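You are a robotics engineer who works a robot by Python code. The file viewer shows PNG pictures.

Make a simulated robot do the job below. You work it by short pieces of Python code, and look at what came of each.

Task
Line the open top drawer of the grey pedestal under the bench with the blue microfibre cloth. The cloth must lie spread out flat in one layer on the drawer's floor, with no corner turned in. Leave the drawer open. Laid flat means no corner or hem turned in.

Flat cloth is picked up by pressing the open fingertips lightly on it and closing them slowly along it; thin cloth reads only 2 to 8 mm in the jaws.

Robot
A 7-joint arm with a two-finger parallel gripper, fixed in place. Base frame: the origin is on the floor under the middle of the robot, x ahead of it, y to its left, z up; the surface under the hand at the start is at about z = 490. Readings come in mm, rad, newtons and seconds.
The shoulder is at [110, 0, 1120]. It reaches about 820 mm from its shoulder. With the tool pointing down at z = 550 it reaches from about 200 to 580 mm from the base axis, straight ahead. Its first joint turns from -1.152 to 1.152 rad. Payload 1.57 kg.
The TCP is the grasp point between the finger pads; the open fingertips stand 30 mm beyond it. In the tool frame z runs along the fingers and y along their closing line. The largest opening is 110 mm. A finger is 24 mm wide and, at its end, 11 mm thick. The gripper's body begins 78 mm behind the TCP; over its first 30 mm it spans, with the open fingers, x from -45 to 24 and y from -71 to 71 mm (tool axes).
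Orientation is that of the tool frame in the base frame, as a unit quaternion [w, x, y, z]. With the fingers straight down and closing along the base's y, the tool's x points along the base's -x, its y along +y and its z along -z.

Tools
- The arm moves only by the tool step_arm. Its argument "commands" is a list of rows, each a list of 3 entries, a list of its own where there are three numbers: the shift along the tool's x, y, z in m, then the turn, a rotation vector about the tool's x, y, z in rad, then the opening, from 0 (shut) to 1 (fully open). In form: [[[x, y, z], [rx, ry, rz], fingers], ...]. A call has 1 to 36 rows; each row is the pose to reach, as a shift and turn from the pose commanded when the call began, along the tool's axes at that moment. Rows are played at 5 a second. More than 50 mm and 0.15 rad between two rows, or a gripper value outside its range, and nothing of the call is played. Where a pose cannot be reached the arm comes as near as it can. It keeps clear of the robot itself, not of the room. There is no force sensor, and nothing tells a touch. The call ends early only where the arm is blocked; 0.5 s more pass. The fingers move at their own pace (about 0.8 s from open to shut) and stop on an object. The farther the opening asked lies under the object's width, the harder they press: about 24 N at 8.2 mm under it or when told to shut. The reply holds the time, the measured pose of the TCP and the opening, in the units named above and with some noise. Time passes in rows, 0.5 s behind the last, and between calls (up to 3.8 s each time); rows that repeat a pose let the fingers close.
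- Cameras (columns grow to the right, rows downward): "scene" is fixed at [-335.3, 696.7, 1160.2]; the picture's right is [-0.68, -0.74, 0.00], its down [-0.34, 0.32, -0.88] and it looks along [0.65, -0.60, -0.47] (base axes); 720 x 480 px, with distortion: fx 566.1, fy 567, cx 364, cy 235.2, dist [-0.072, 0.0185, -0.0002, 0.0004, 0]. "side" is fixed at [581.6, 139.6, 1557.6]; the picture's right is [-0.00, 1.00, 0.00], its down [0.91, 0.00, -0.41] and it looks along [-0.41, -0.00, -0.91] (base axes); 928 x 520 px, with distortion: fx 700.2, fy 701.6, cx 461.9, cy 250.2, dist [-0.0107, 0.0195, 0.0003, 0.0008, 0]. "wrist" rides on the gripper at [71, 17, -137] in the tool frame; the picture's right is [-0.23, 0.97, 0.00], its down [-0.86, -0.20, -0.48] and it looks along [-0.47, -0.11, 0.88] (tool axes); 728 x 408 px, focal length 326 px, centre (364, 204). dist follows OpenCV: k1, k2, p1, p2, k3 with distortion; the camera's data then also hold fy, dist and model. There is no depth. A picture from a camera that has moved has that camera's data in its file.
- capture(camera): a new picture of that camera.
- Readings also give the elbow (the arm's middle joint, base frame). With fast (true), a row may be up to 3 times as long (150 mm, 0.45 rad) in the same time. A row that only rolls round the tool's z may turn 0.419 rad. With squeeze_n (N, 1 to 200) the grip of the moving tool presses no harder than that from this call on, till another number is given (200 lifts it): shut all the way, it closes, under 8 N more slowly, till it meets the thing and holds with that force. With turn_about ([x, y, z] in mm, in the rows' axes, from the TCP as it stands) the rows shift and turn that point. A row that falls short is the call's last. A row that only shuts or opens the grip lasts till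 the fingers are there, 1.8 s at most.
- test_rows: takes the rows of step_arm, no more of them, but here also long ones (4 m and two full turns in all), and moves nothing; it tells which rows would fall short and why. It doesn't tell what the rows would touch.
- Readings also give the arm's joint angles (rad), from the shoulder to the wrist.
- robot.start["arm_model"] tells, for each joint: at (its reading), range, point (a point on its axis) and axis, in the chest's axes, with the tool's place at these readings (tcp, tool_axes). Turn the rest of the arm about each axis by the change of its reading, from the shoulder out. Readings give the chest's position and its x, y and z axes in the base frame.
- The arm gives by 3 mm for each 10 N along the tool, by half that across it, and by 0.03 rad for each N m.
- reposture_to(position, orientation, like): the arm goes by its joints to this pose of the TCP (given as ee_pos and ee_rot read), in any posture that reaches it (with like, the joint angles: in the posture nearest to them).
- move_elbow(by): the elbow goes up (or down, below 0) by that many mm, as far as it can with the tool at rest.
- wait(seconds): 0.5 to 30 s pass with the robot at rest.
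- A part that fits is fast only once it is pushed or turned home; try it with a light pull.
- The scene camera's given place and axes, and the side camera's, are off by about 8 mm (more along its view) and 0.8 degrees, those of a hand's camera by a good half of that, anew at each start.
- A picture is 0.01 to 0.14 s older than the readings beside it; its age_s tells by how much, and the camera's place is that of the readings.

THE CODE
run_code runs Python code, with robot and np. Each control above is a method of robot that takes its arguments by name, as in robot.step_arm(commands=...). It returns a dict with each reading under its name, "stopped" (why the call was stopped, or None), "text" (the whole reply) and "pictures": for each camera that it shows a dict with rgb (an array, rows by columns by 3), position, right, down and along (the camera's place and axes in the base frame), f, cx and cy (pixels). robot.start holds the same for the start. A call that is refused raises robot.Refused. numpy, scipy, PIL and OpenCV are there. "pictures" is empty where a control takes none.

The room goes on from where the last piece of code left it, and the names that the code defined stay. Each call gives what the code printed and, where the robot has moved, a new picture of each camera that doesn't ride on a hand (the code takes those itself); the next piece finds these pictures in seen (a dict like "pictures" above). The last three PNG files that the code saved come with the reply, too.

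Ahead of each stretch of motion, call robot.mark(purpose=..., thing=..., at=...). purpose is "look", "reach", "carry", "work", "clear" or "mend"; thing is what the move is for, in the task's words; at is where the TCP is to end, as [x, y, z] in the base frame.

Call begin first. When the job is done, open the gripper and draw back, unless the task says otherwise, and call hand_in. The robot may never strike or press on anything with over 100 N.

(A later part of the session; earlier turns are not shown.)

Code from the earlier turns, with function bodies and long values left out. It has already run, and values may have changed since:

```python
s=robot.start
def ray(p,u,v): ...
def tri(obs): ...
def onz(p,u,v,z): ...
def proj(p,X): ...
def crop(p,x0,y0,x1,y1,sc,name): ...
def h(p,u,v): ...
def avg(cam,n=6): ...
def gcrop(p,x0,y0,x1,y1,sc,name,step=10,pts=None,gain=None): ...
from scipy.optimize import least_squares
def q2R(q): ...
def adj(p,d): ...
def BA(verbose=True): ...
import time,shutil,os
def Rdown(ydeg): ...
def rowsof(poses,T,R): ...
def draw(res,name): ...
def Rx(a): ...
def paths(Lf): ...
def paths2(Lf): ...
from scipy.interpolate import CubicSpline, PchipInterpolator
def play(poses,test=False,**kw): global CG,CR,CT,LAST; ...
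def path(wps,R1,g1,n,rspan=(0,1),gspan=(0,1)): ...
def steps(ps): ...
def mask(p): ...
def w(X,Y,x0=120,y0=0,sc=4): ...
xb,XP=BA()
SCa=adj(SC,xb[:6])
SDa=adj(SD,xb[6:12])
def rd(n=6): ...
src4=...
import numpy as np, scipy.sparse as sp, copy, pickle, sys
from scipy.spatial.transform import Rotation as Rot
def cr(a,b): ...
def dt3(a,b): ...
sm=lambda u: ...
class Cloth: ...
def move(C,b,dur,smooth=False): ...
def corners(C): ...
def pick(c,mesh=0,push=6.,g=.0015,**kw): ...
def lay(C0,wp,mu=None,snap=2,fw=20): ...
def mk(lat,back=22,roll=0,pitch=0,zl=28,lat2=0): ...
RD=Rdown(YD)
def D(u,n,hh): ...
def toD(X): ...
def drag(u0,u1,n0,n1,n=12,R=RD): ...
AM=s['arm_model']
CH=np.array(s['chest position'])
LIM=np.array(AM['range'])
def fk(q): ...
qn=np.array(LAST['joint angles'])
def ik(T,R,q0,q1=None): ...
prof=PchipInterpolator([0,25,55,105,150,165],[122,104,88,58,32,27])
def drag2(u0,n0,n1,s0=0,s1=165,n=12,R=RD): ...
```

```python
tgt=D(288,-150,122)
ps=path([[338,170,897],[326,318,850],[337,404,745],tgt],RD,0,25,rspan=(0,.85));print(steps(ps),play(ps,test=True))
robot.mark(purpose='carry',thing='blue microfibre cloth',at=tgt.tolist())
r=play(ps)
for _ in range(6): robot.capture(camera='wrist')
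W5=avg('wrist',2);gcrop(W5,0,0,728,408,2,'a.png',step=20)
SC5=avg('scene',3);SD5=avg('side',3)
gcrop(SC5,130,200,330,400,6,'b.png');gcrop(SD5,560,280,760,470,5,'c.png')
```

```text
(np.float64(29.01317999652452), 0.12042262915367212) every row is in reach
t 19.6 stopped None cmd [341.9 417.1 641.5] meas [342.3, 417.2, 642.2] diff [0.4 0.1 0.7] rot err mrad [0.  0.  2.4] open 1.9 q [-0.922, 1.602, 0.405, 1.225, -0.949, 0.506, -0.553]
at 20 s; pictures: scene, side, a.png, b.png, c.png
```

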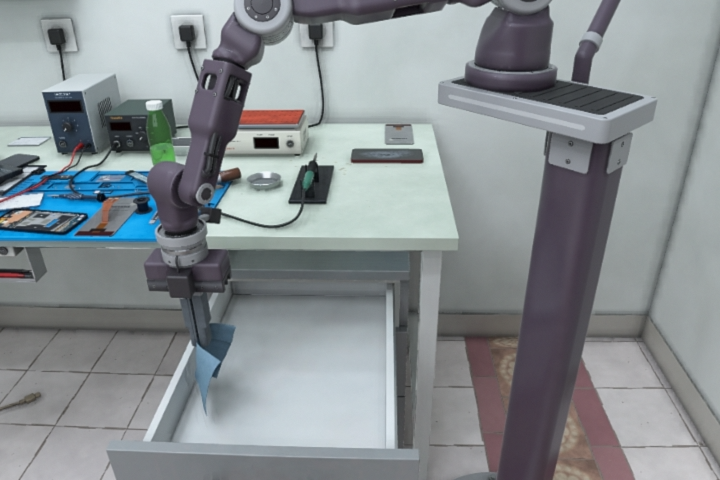

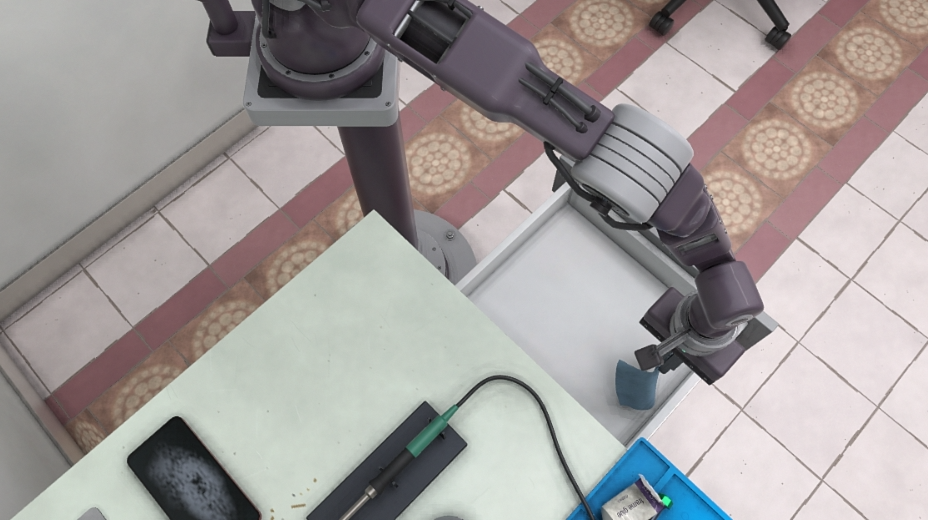

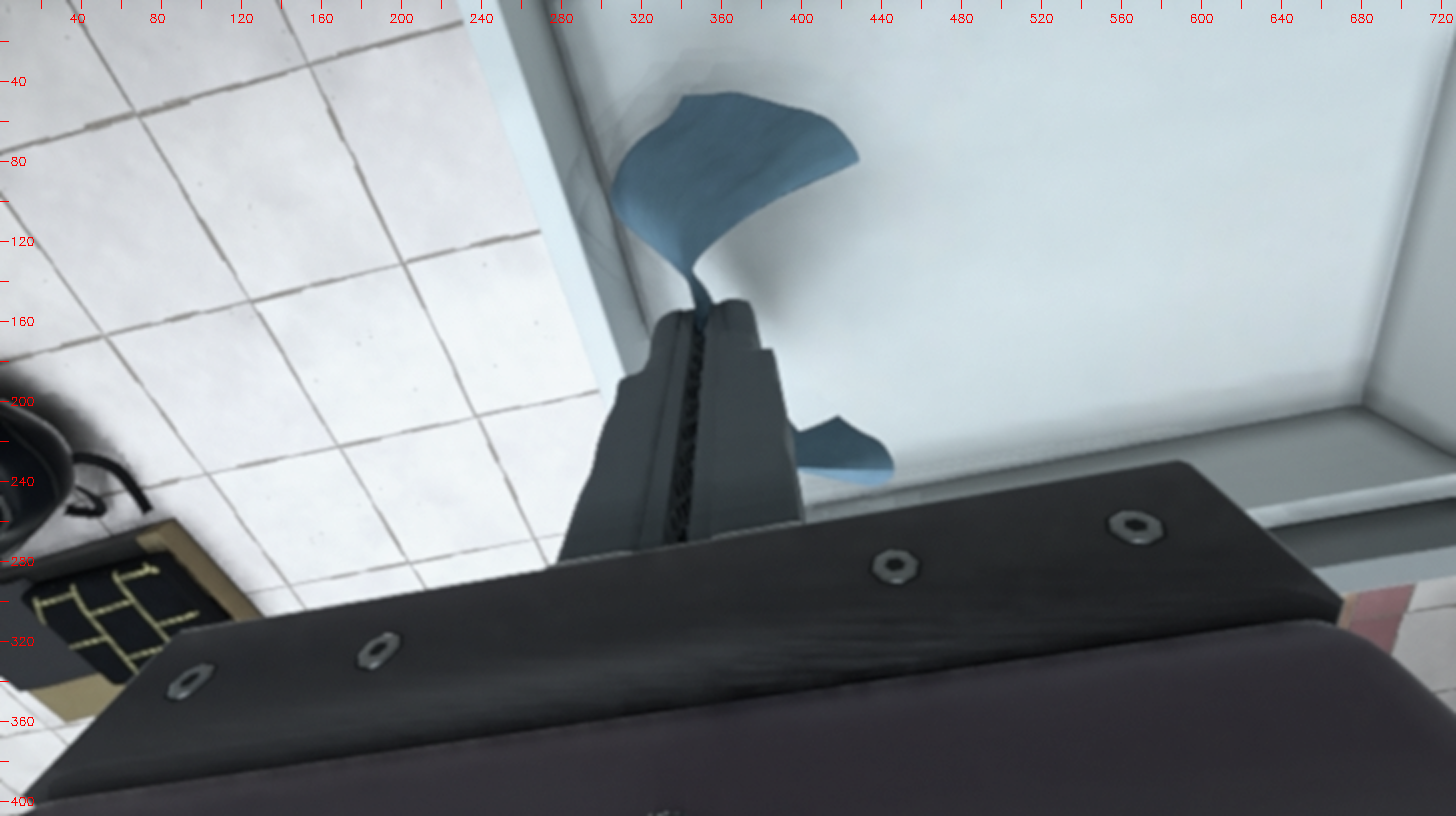

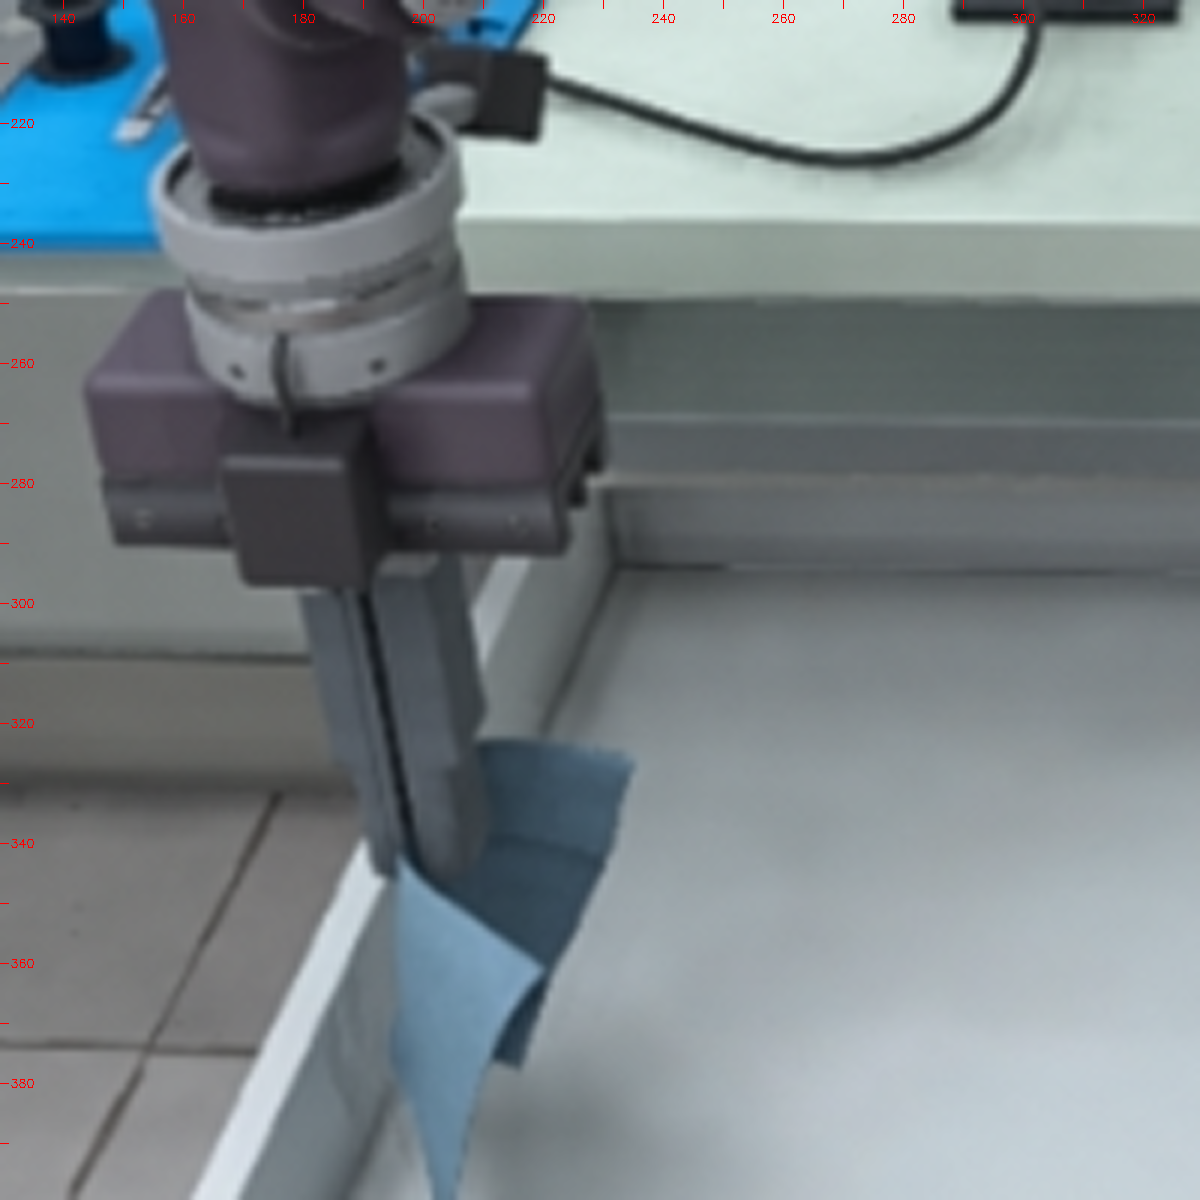

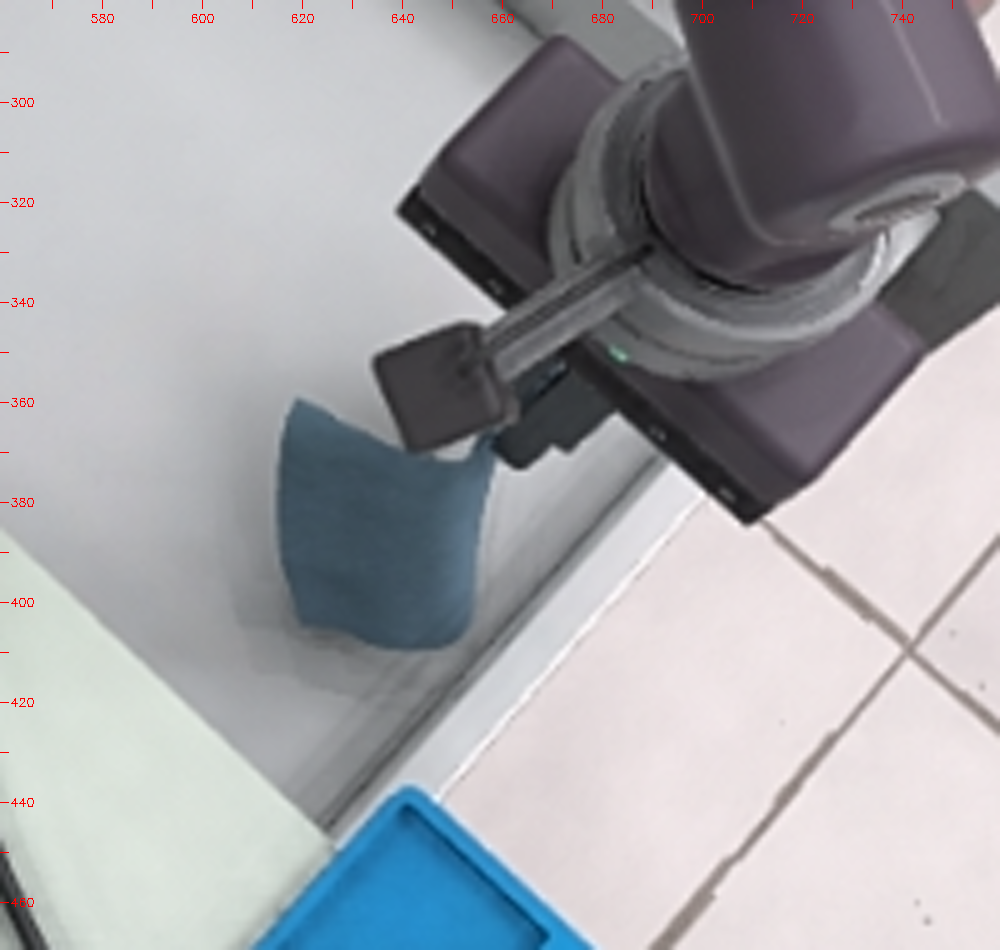

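```python
W5=avg('wrist',4);SC5=avg('scene',5);SD5=avg('side',4);T5=np.array(r['ee_pos']);R5=q2R(r['ee_rot'])
gcrop(W5,280,20,480,260,5,'a.png');gcrop(SC5,165,305,255,425,10,'b.png',gain=(30,210));gcrop(SD5,595,330,695,430,9,'c.png')
for n0,n1 in[(-150,-150),(-150,-140),(-150,-130)]:
    p2=drag2(288,n0,n1,n=15)+[(D(135,n1,0),RD,0),(D(110,n1,0),RD,0),(D(90,n1,0),RD,0),(D(70,n1,0),RD,0),(D(90,n1,120),RD,0)]
    print(n0,n1,play(p2,test=True)[:90])
```

```text
-150 -150 every row is in reach
-150 -140 every row is in reach
-150 -130 every row is in reach
at 20 s; pictures: scene, side, a.png, b.png, c.png
```

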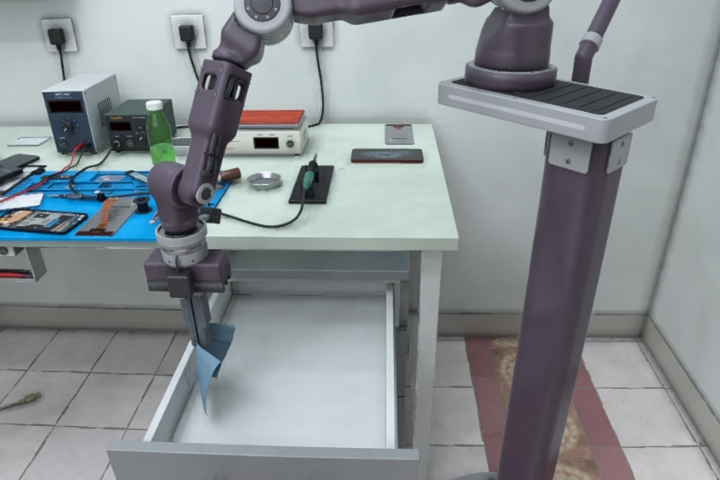

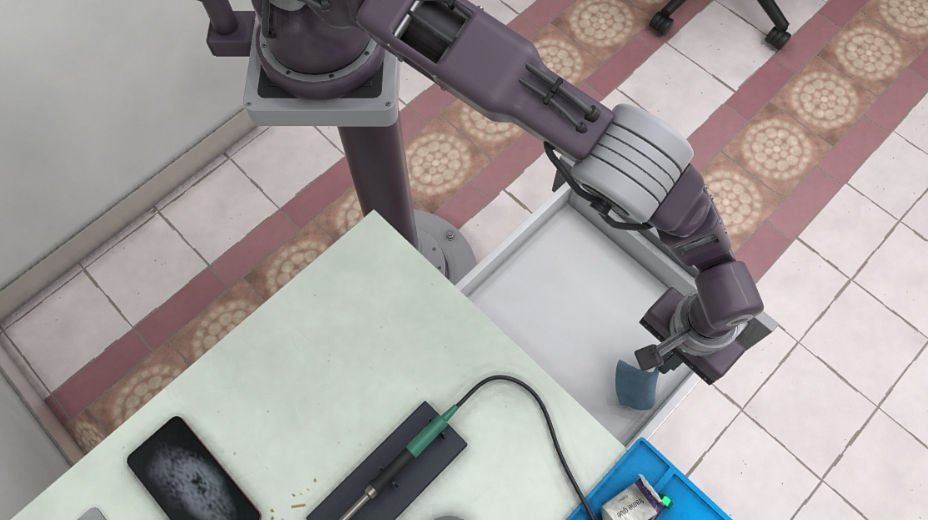

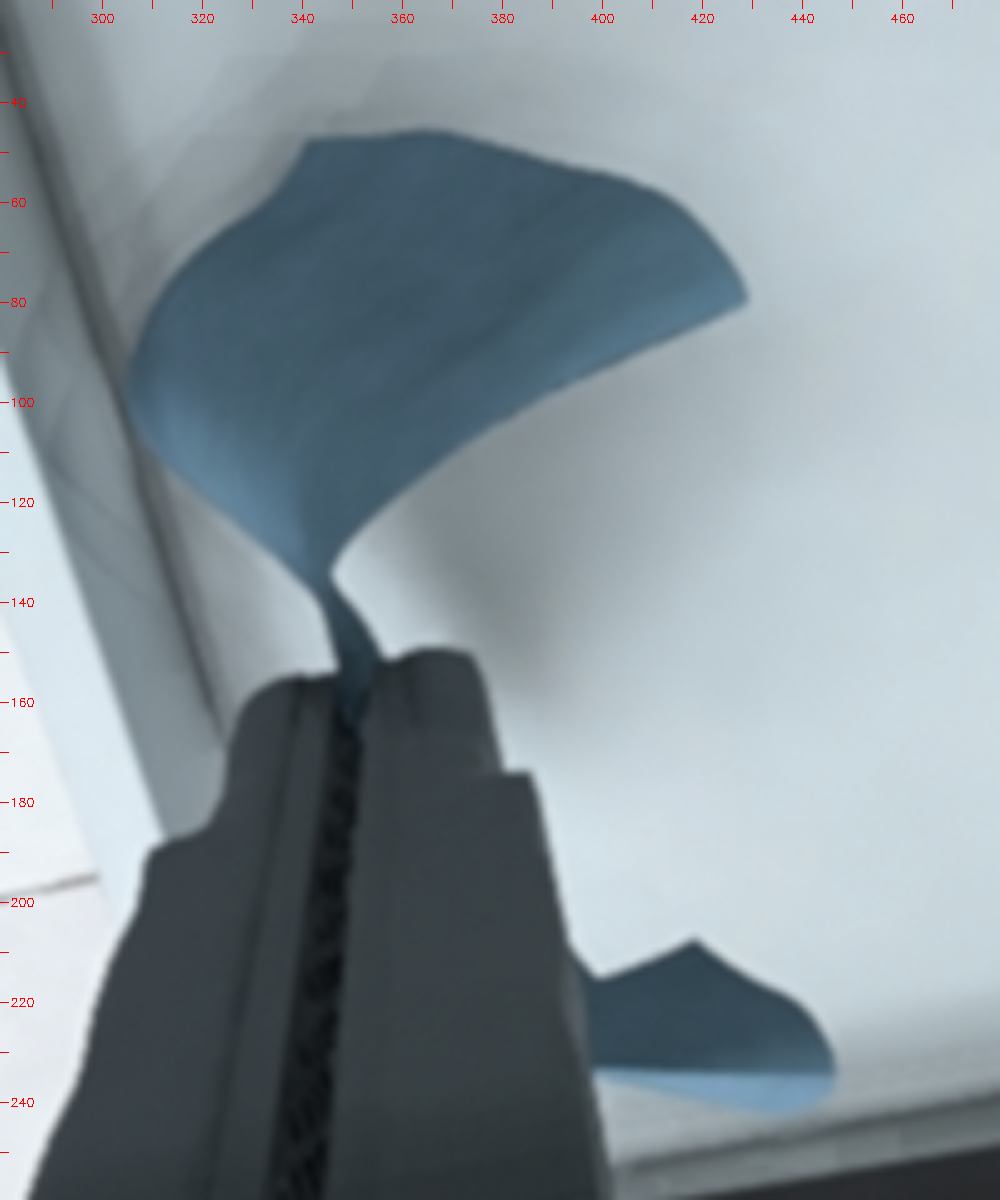

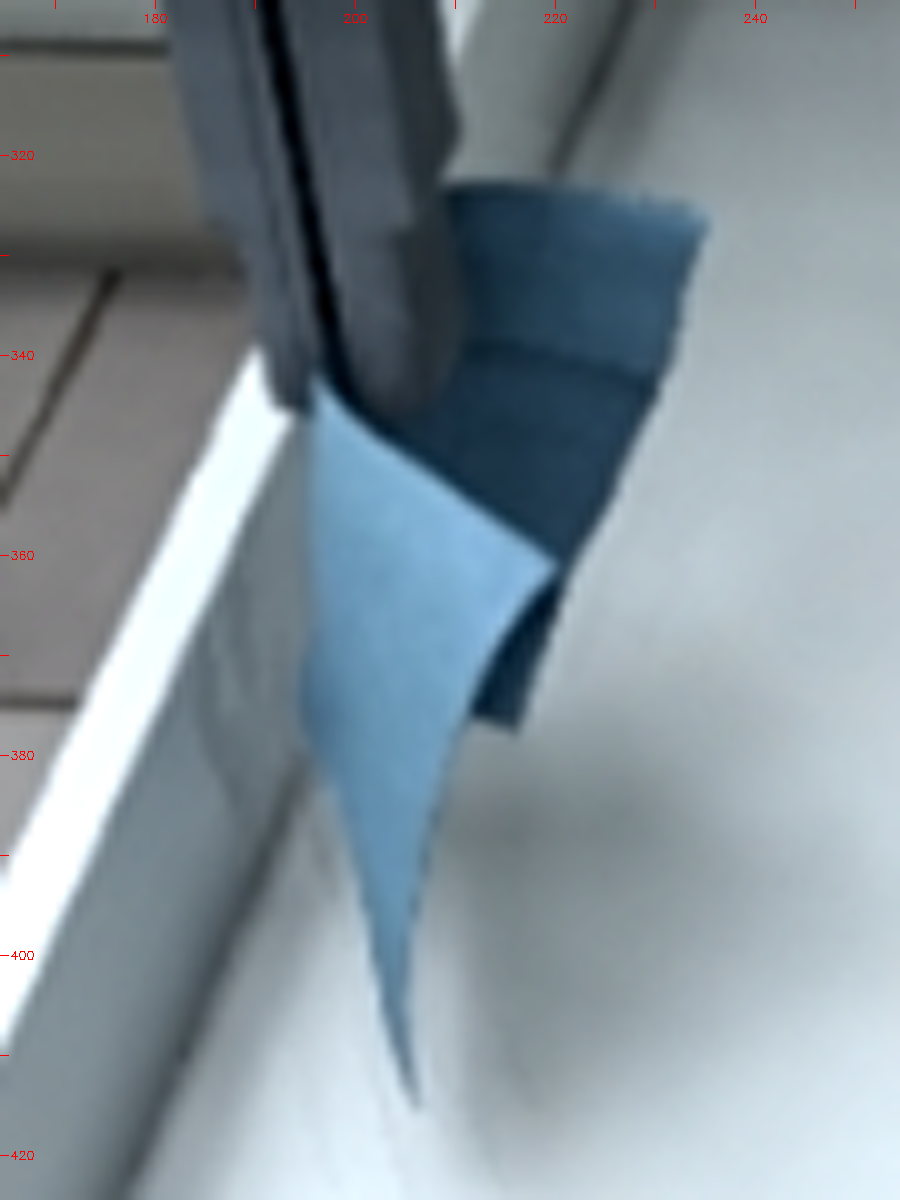

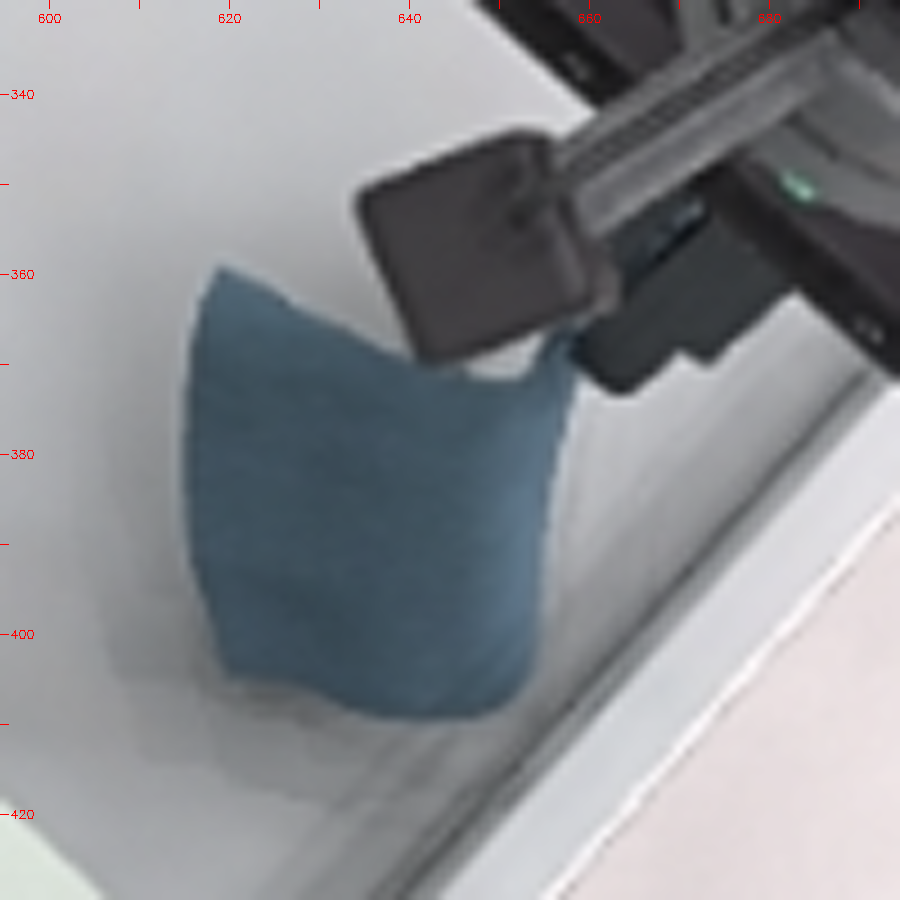

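```python
W5a=adj(W5,xb[12:18])
a_=lambda X,Y:(W5a,*w(X,Y,280,20,5));b_=lambda X,Y:(SCa,*w(X,Y,165,305,10));c_=lambda X,Y:(SDa,*w(X,Y,595,330,9))
pts={'B':[a_(306,139),b_(520,737),c_(224,676)],'A':[a_(695,938),b_(419,1112)],'ridgeC':[a_(750,300),b_(712,218),c_(220,265)],
'ridgeD':[a_(790,1114),b_(557,566)],'D':[a_(836,1073),b_(530,590)],'bend':[a_(128,385),c_(520,700)]}
for k,o in pts.items():
    X,e=tri(o);print(k,R5.T@(X-T5)-[0,0,30],e)
X,e=tri([(W5a,681,202),(SDa,567,201.5)]);print('floor corner FR',X,e)
```

```text
B [ 52.7  -2.4 119.7] [4.6, 5.0, 4.2]
A [-76.1  27.3  77.2] [8.4, 8.4]
ridgeC [39.2 44.8 -2. ] [0.2, 0.5, 0.3]
ridgeD [-49.5  40.7  -5.3] [3.4, 3.4]
D [-49.6  41.9  -1.5] [2.1, 2.1]
bend [ 32.  -32.7  79.8] [1.8, 1.8]
floor corner FR [ 33.9 321.2 494.2] [0.3, 0.3]
at 20 s; pictures: none, as the robot has not moved
```

```python
o=pts['B']
for i,j in[(0,1),(0,2),(1,2)]:
    X,e=tri([o[i],o[j]]);print(i,j,R5.T@(X-T5)-[0,0,30],e)
def epi(src,zs):
    return np.array([onz(src[0],src[1],src[2],T5[2]-30-z) for z in zs])
zs=np.arange(0,121,20)
E=np.vstack([epi(a_(306,139),zs),epi(a_(695,938),zs),epi(a_(836,1073),zs)])
tp=[T5+R5@[a*11.5,b*12,30] for a in(-1,1) for b in(-1,1)]
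gcrop(SC5,165,305,255,425,10,'b.png',gain=(30,210),pts=proj(SCa,np.vstack([E,tp])))
E=np.vstack([epi(b_(419,1112),zs),epi(b_(520,737),zs)]);print((E-T5)@R5-[0,0,30])
gcrop(W5,280,20,480,260,5,'a.png',pts=proj(W5a,E))
```

```text
0 1 [ 55.8  -5.1 124.3] [3.6, 3.6]
0 2 [58.1  1.2 92.4] [0.5, 0.5]
1 2 [ 49.4  -2.4 118.5] [3.7, 3.7]
[[-151.3   52.2   -0. ]
 [-132.2   43.6   20. ]
 [-113.1   34.9   40. ]
 [ -94.1   26.3   60. ]
 [ -75.    17.7   80. ]
 [ -55.9    9.1  100. ]
 [ -36.9    0.5  120. ]
 [ -79.5   46.2   -0. ]
 [ -57.9   37.4   20. ]
 [ -36.2   28.5   40. ]
 [ -14.6   19.7   60. ]
 [   7.1   10.9   80. ]
 [  28.7    2.1  100. ]
 [  50.4   -6.8  120. ]]
at 20 s; pictures: b.png, a.png
```

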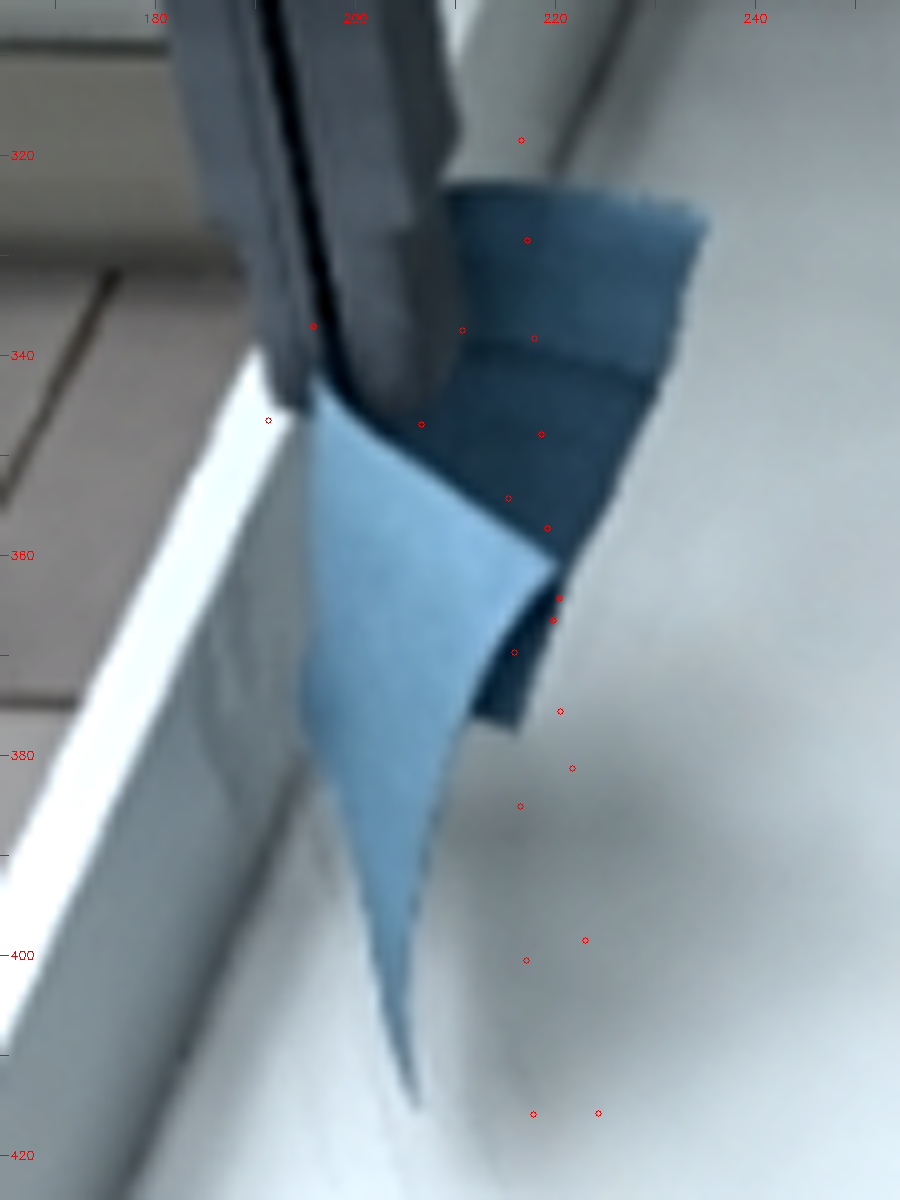

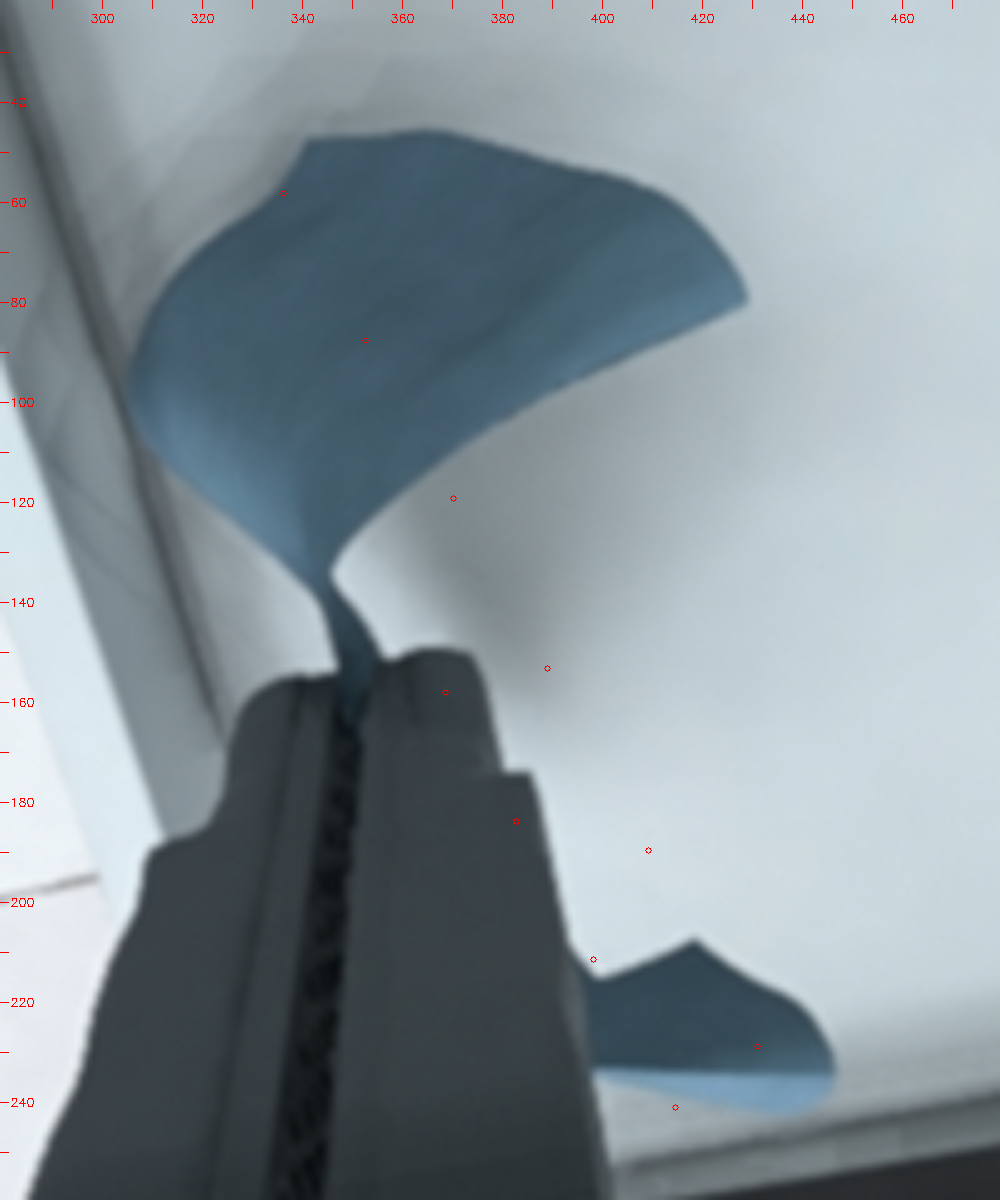

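```python
src5=src4.replace("f=s.kb*s.th;","f=s.kb*(s.th*s.lin+(1-s.lin)*.5*np.tanh(s.th/.5));").replace("k=40.,mesh=0):","k=40.,mesh=0,lin=1.):\n        s.lin=lin")
src5=src5.replace("np.clip(-X0[:,0]/.05,0,1)*(X0[:,1]>0),[0,push,-push]","np.clip(abs(X0[:,0])/.05-.5,0,1)*(X0[:,1]>0),[0,push,0]")
MC={'__name__':'m'};exec(src5,MC)
real=np.array([(57,0,100),(-56,9,100),(-42,35,25),(30,40,30)]);PK={};res={}
for c,k,mesh,lin in[(.015,10,2,1.),(.016,10,2,.3),(.019,10,2,.2),(.016,10,0,.3),(.019,10,0,.2),(.016,5,0,.5),(.017,20,1,.3),(.019,5,1,.3)]:
    C=MC['pick'](c,mesh,push=8,k=k,g=.002,lin=lin);PK[c,k,mesh,lin]=C;cc=np.array(MC['corners'](C));print(c,k,mesh,lin,cc.tolist(),np.linalg.norm(cc-real,axis=1))
    res[c,k,mesh,lin]=((0,0,0),C.sn+[C.sn[1],C.sn[1]],C.T)
draw(res,'a.png')
```

```text
0.015 10 2 1.0 [[39.0, 16.0, 112.0], [-51.0, 14.0, 106.0], [-34.0, 45.0, 30.0], [19.0, 62.0, 15.0]] [26.9  9.3 13.7 28.8]
0.016 10 2 0.3 [[39.0, 17.0, 112.0], [-49.0, 14.0, 107.0], [-32.0, 47.0, 29.0], [22.0, 61.0, 16.0]] [27.5 11.1 16.1 26.5]
0.019 10 2 0.2 [[48.0, 16.0, 110.0], [-60.0, 8.0, 104.0], [-45.0, 46.0, 25.0], [34.0, 59.0, 13.0]] [20.9  5.7 11.4 25.8]
0.016 10 0 0.3 [[47.0, 14.0, 108.0], [-47.0, 14.0, 108.0], [-30.0, 53.0, 24.0], [30.0, 53.0, 24.0]] [19.  13.  21.7 14.3]
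0.019 10 0 0.2 [[53.0, 11.0, 107.0], [-53.0, 11.0, 107.0], [-30.0, 56.0, 20.0], [30.0, 56.0, 20.0]] [13.6  7.9 24.7 18.9]
0.016 5 0 0.5 [[43.0, 12.0, 111.0], [-43.0, 12.0, 111.0], [-25.0, 52.0, 28.0], [25.0, 52.0, 28.0]] [21.5 17.3 24.2 13.2]
0.017 20 1 0.3 [[59.0, 10.0, 103.0], [-45.0, 19.0, 108.0], [-27.0, 62.0, 11.0], [46.0, 45.0, 22.0]] [10.6 16.9 33.9 18.6]
0.019 5 1 0.3 [[56.0, 8.0, 108.0], [-45.0, 13.0, 116.0], [-31.0, 58.0, 19.0], [38.0, 46.0, 32.0]] [11.4 19.8 26.2 10.2]
at 20 s; pictures: a.png
```

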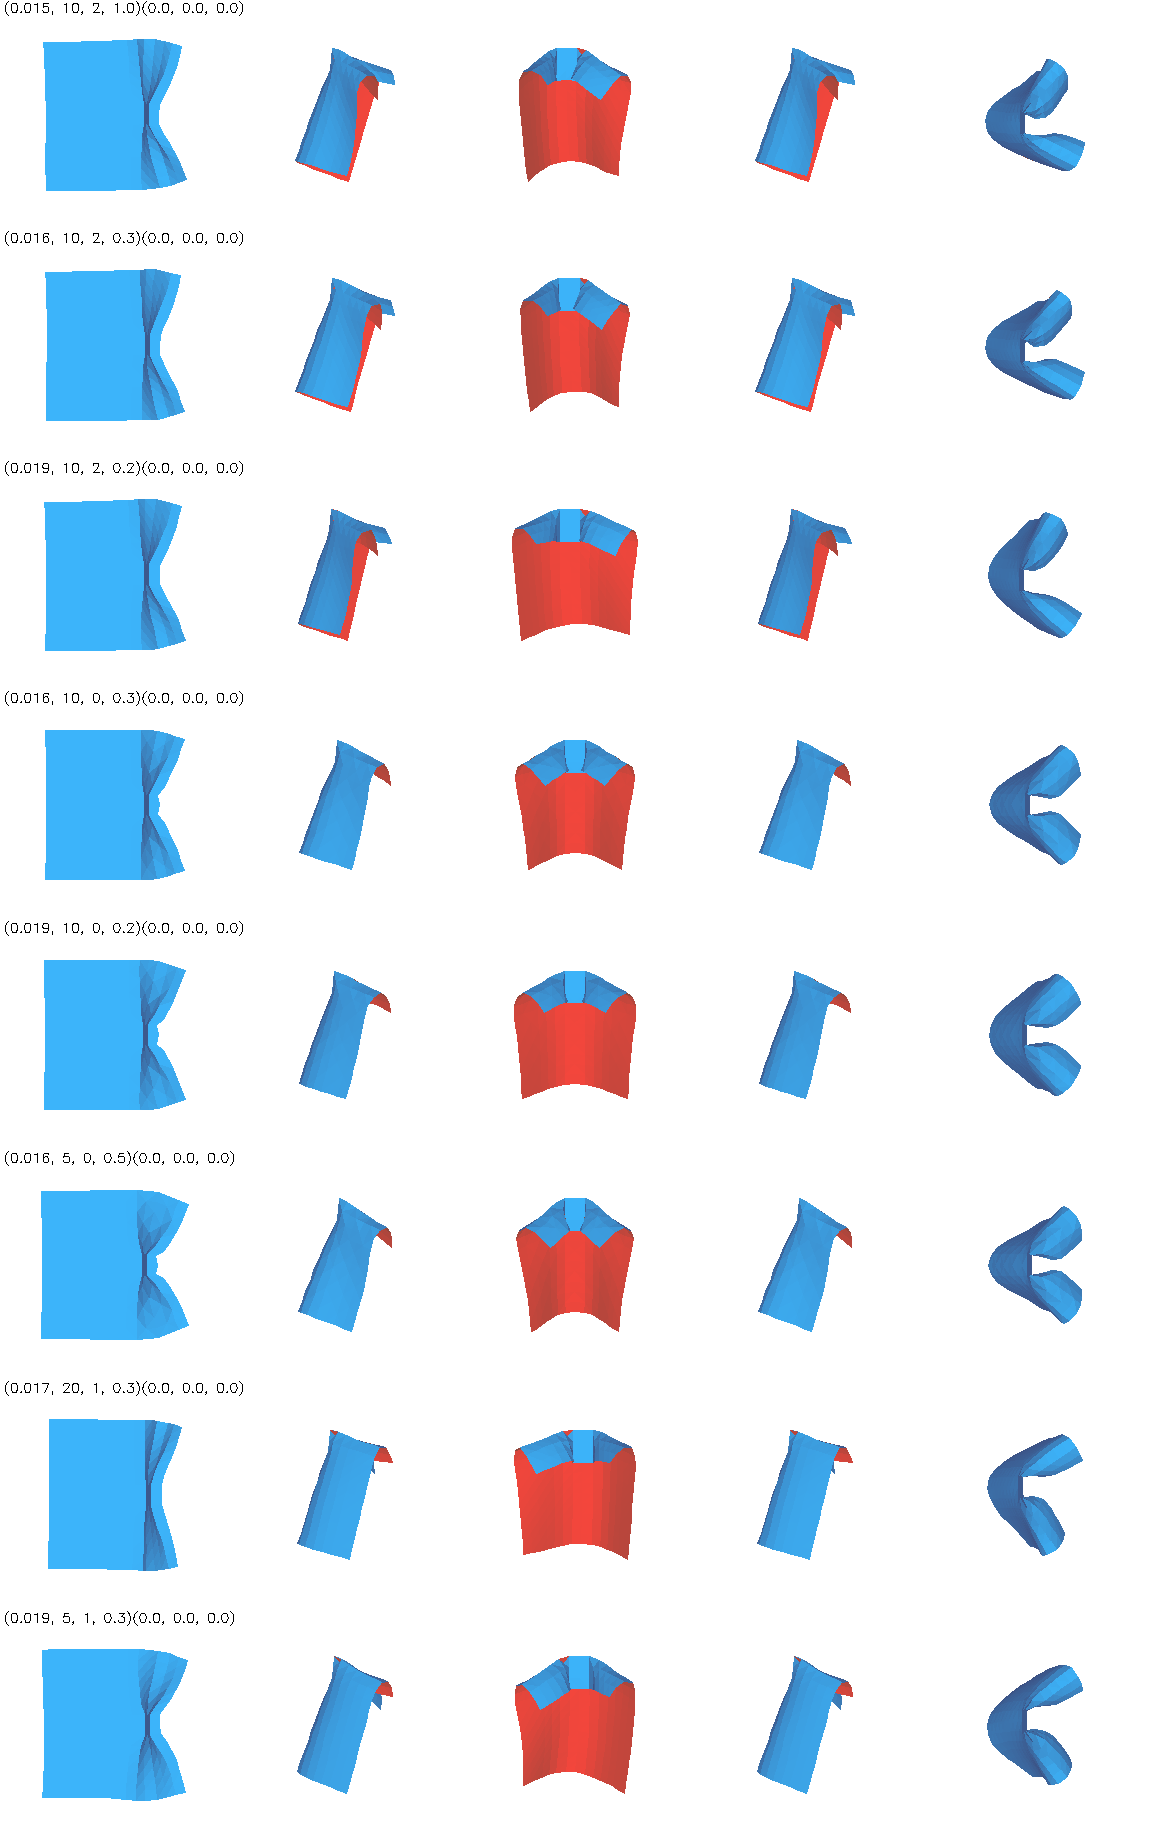

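```python
def mk2(p1,p2,back=12,zl=30,p3=0):
    return [(.6,0,20,118,p1),(.7,0,70,88,p1),(.7,0,120,58,p2),(.7,0,165,zl,p3),(.7,0,165-back,0)]
PATHS={'p0':mk2(0,0),'p-20':mk2(-20,-20,p3=-10),'p-35':mk2(-35,-35,p3=-15)}
KEYS=[(.019,10,2,.2),(.016,10,0,.3),(.019,5,1,.3)]
t=time.time()
for nm,(k,wp) in zip('abc',PATHS.items()):
    res={}
    for key in KEYS:
        for mu in(.55,1.): res[(k,*key,mu)]=MC['lay'](PK[key],wp,mu=mu,snap=3,fw=22)
    draw(res,nm+'.png');print(k,[v[0] for v in res.values()],time.time()-t)
```

```text
p0 [(0.87, 23, 18.8), (1.002, 0, 0.0), (1.0, 0, 0.0), (0.88, 26, 12.8), (1.006, 0, 0.0), (1.0, 0, 0.0)] 12.380796670913696
p-20 [(1.0, 0, 0.0), (0.541, 88, 23.1), (1.0, 0, 0.0), (0.863, 28, 13.9), (0.877, 19, 15.4), (0.88, 18, 24.8)] 25.451330423355103
p-35 [(0.526, 92, 20.9), (1.002, 0, 0.0), (0.868, 28, 12.3), (0.871, 25, 17.4), (1.005, 0, 0.0), (1.0, 0, 0.0)] 38.39175009727478
at 20 s; pictures: a.png, b.png, c.png
```

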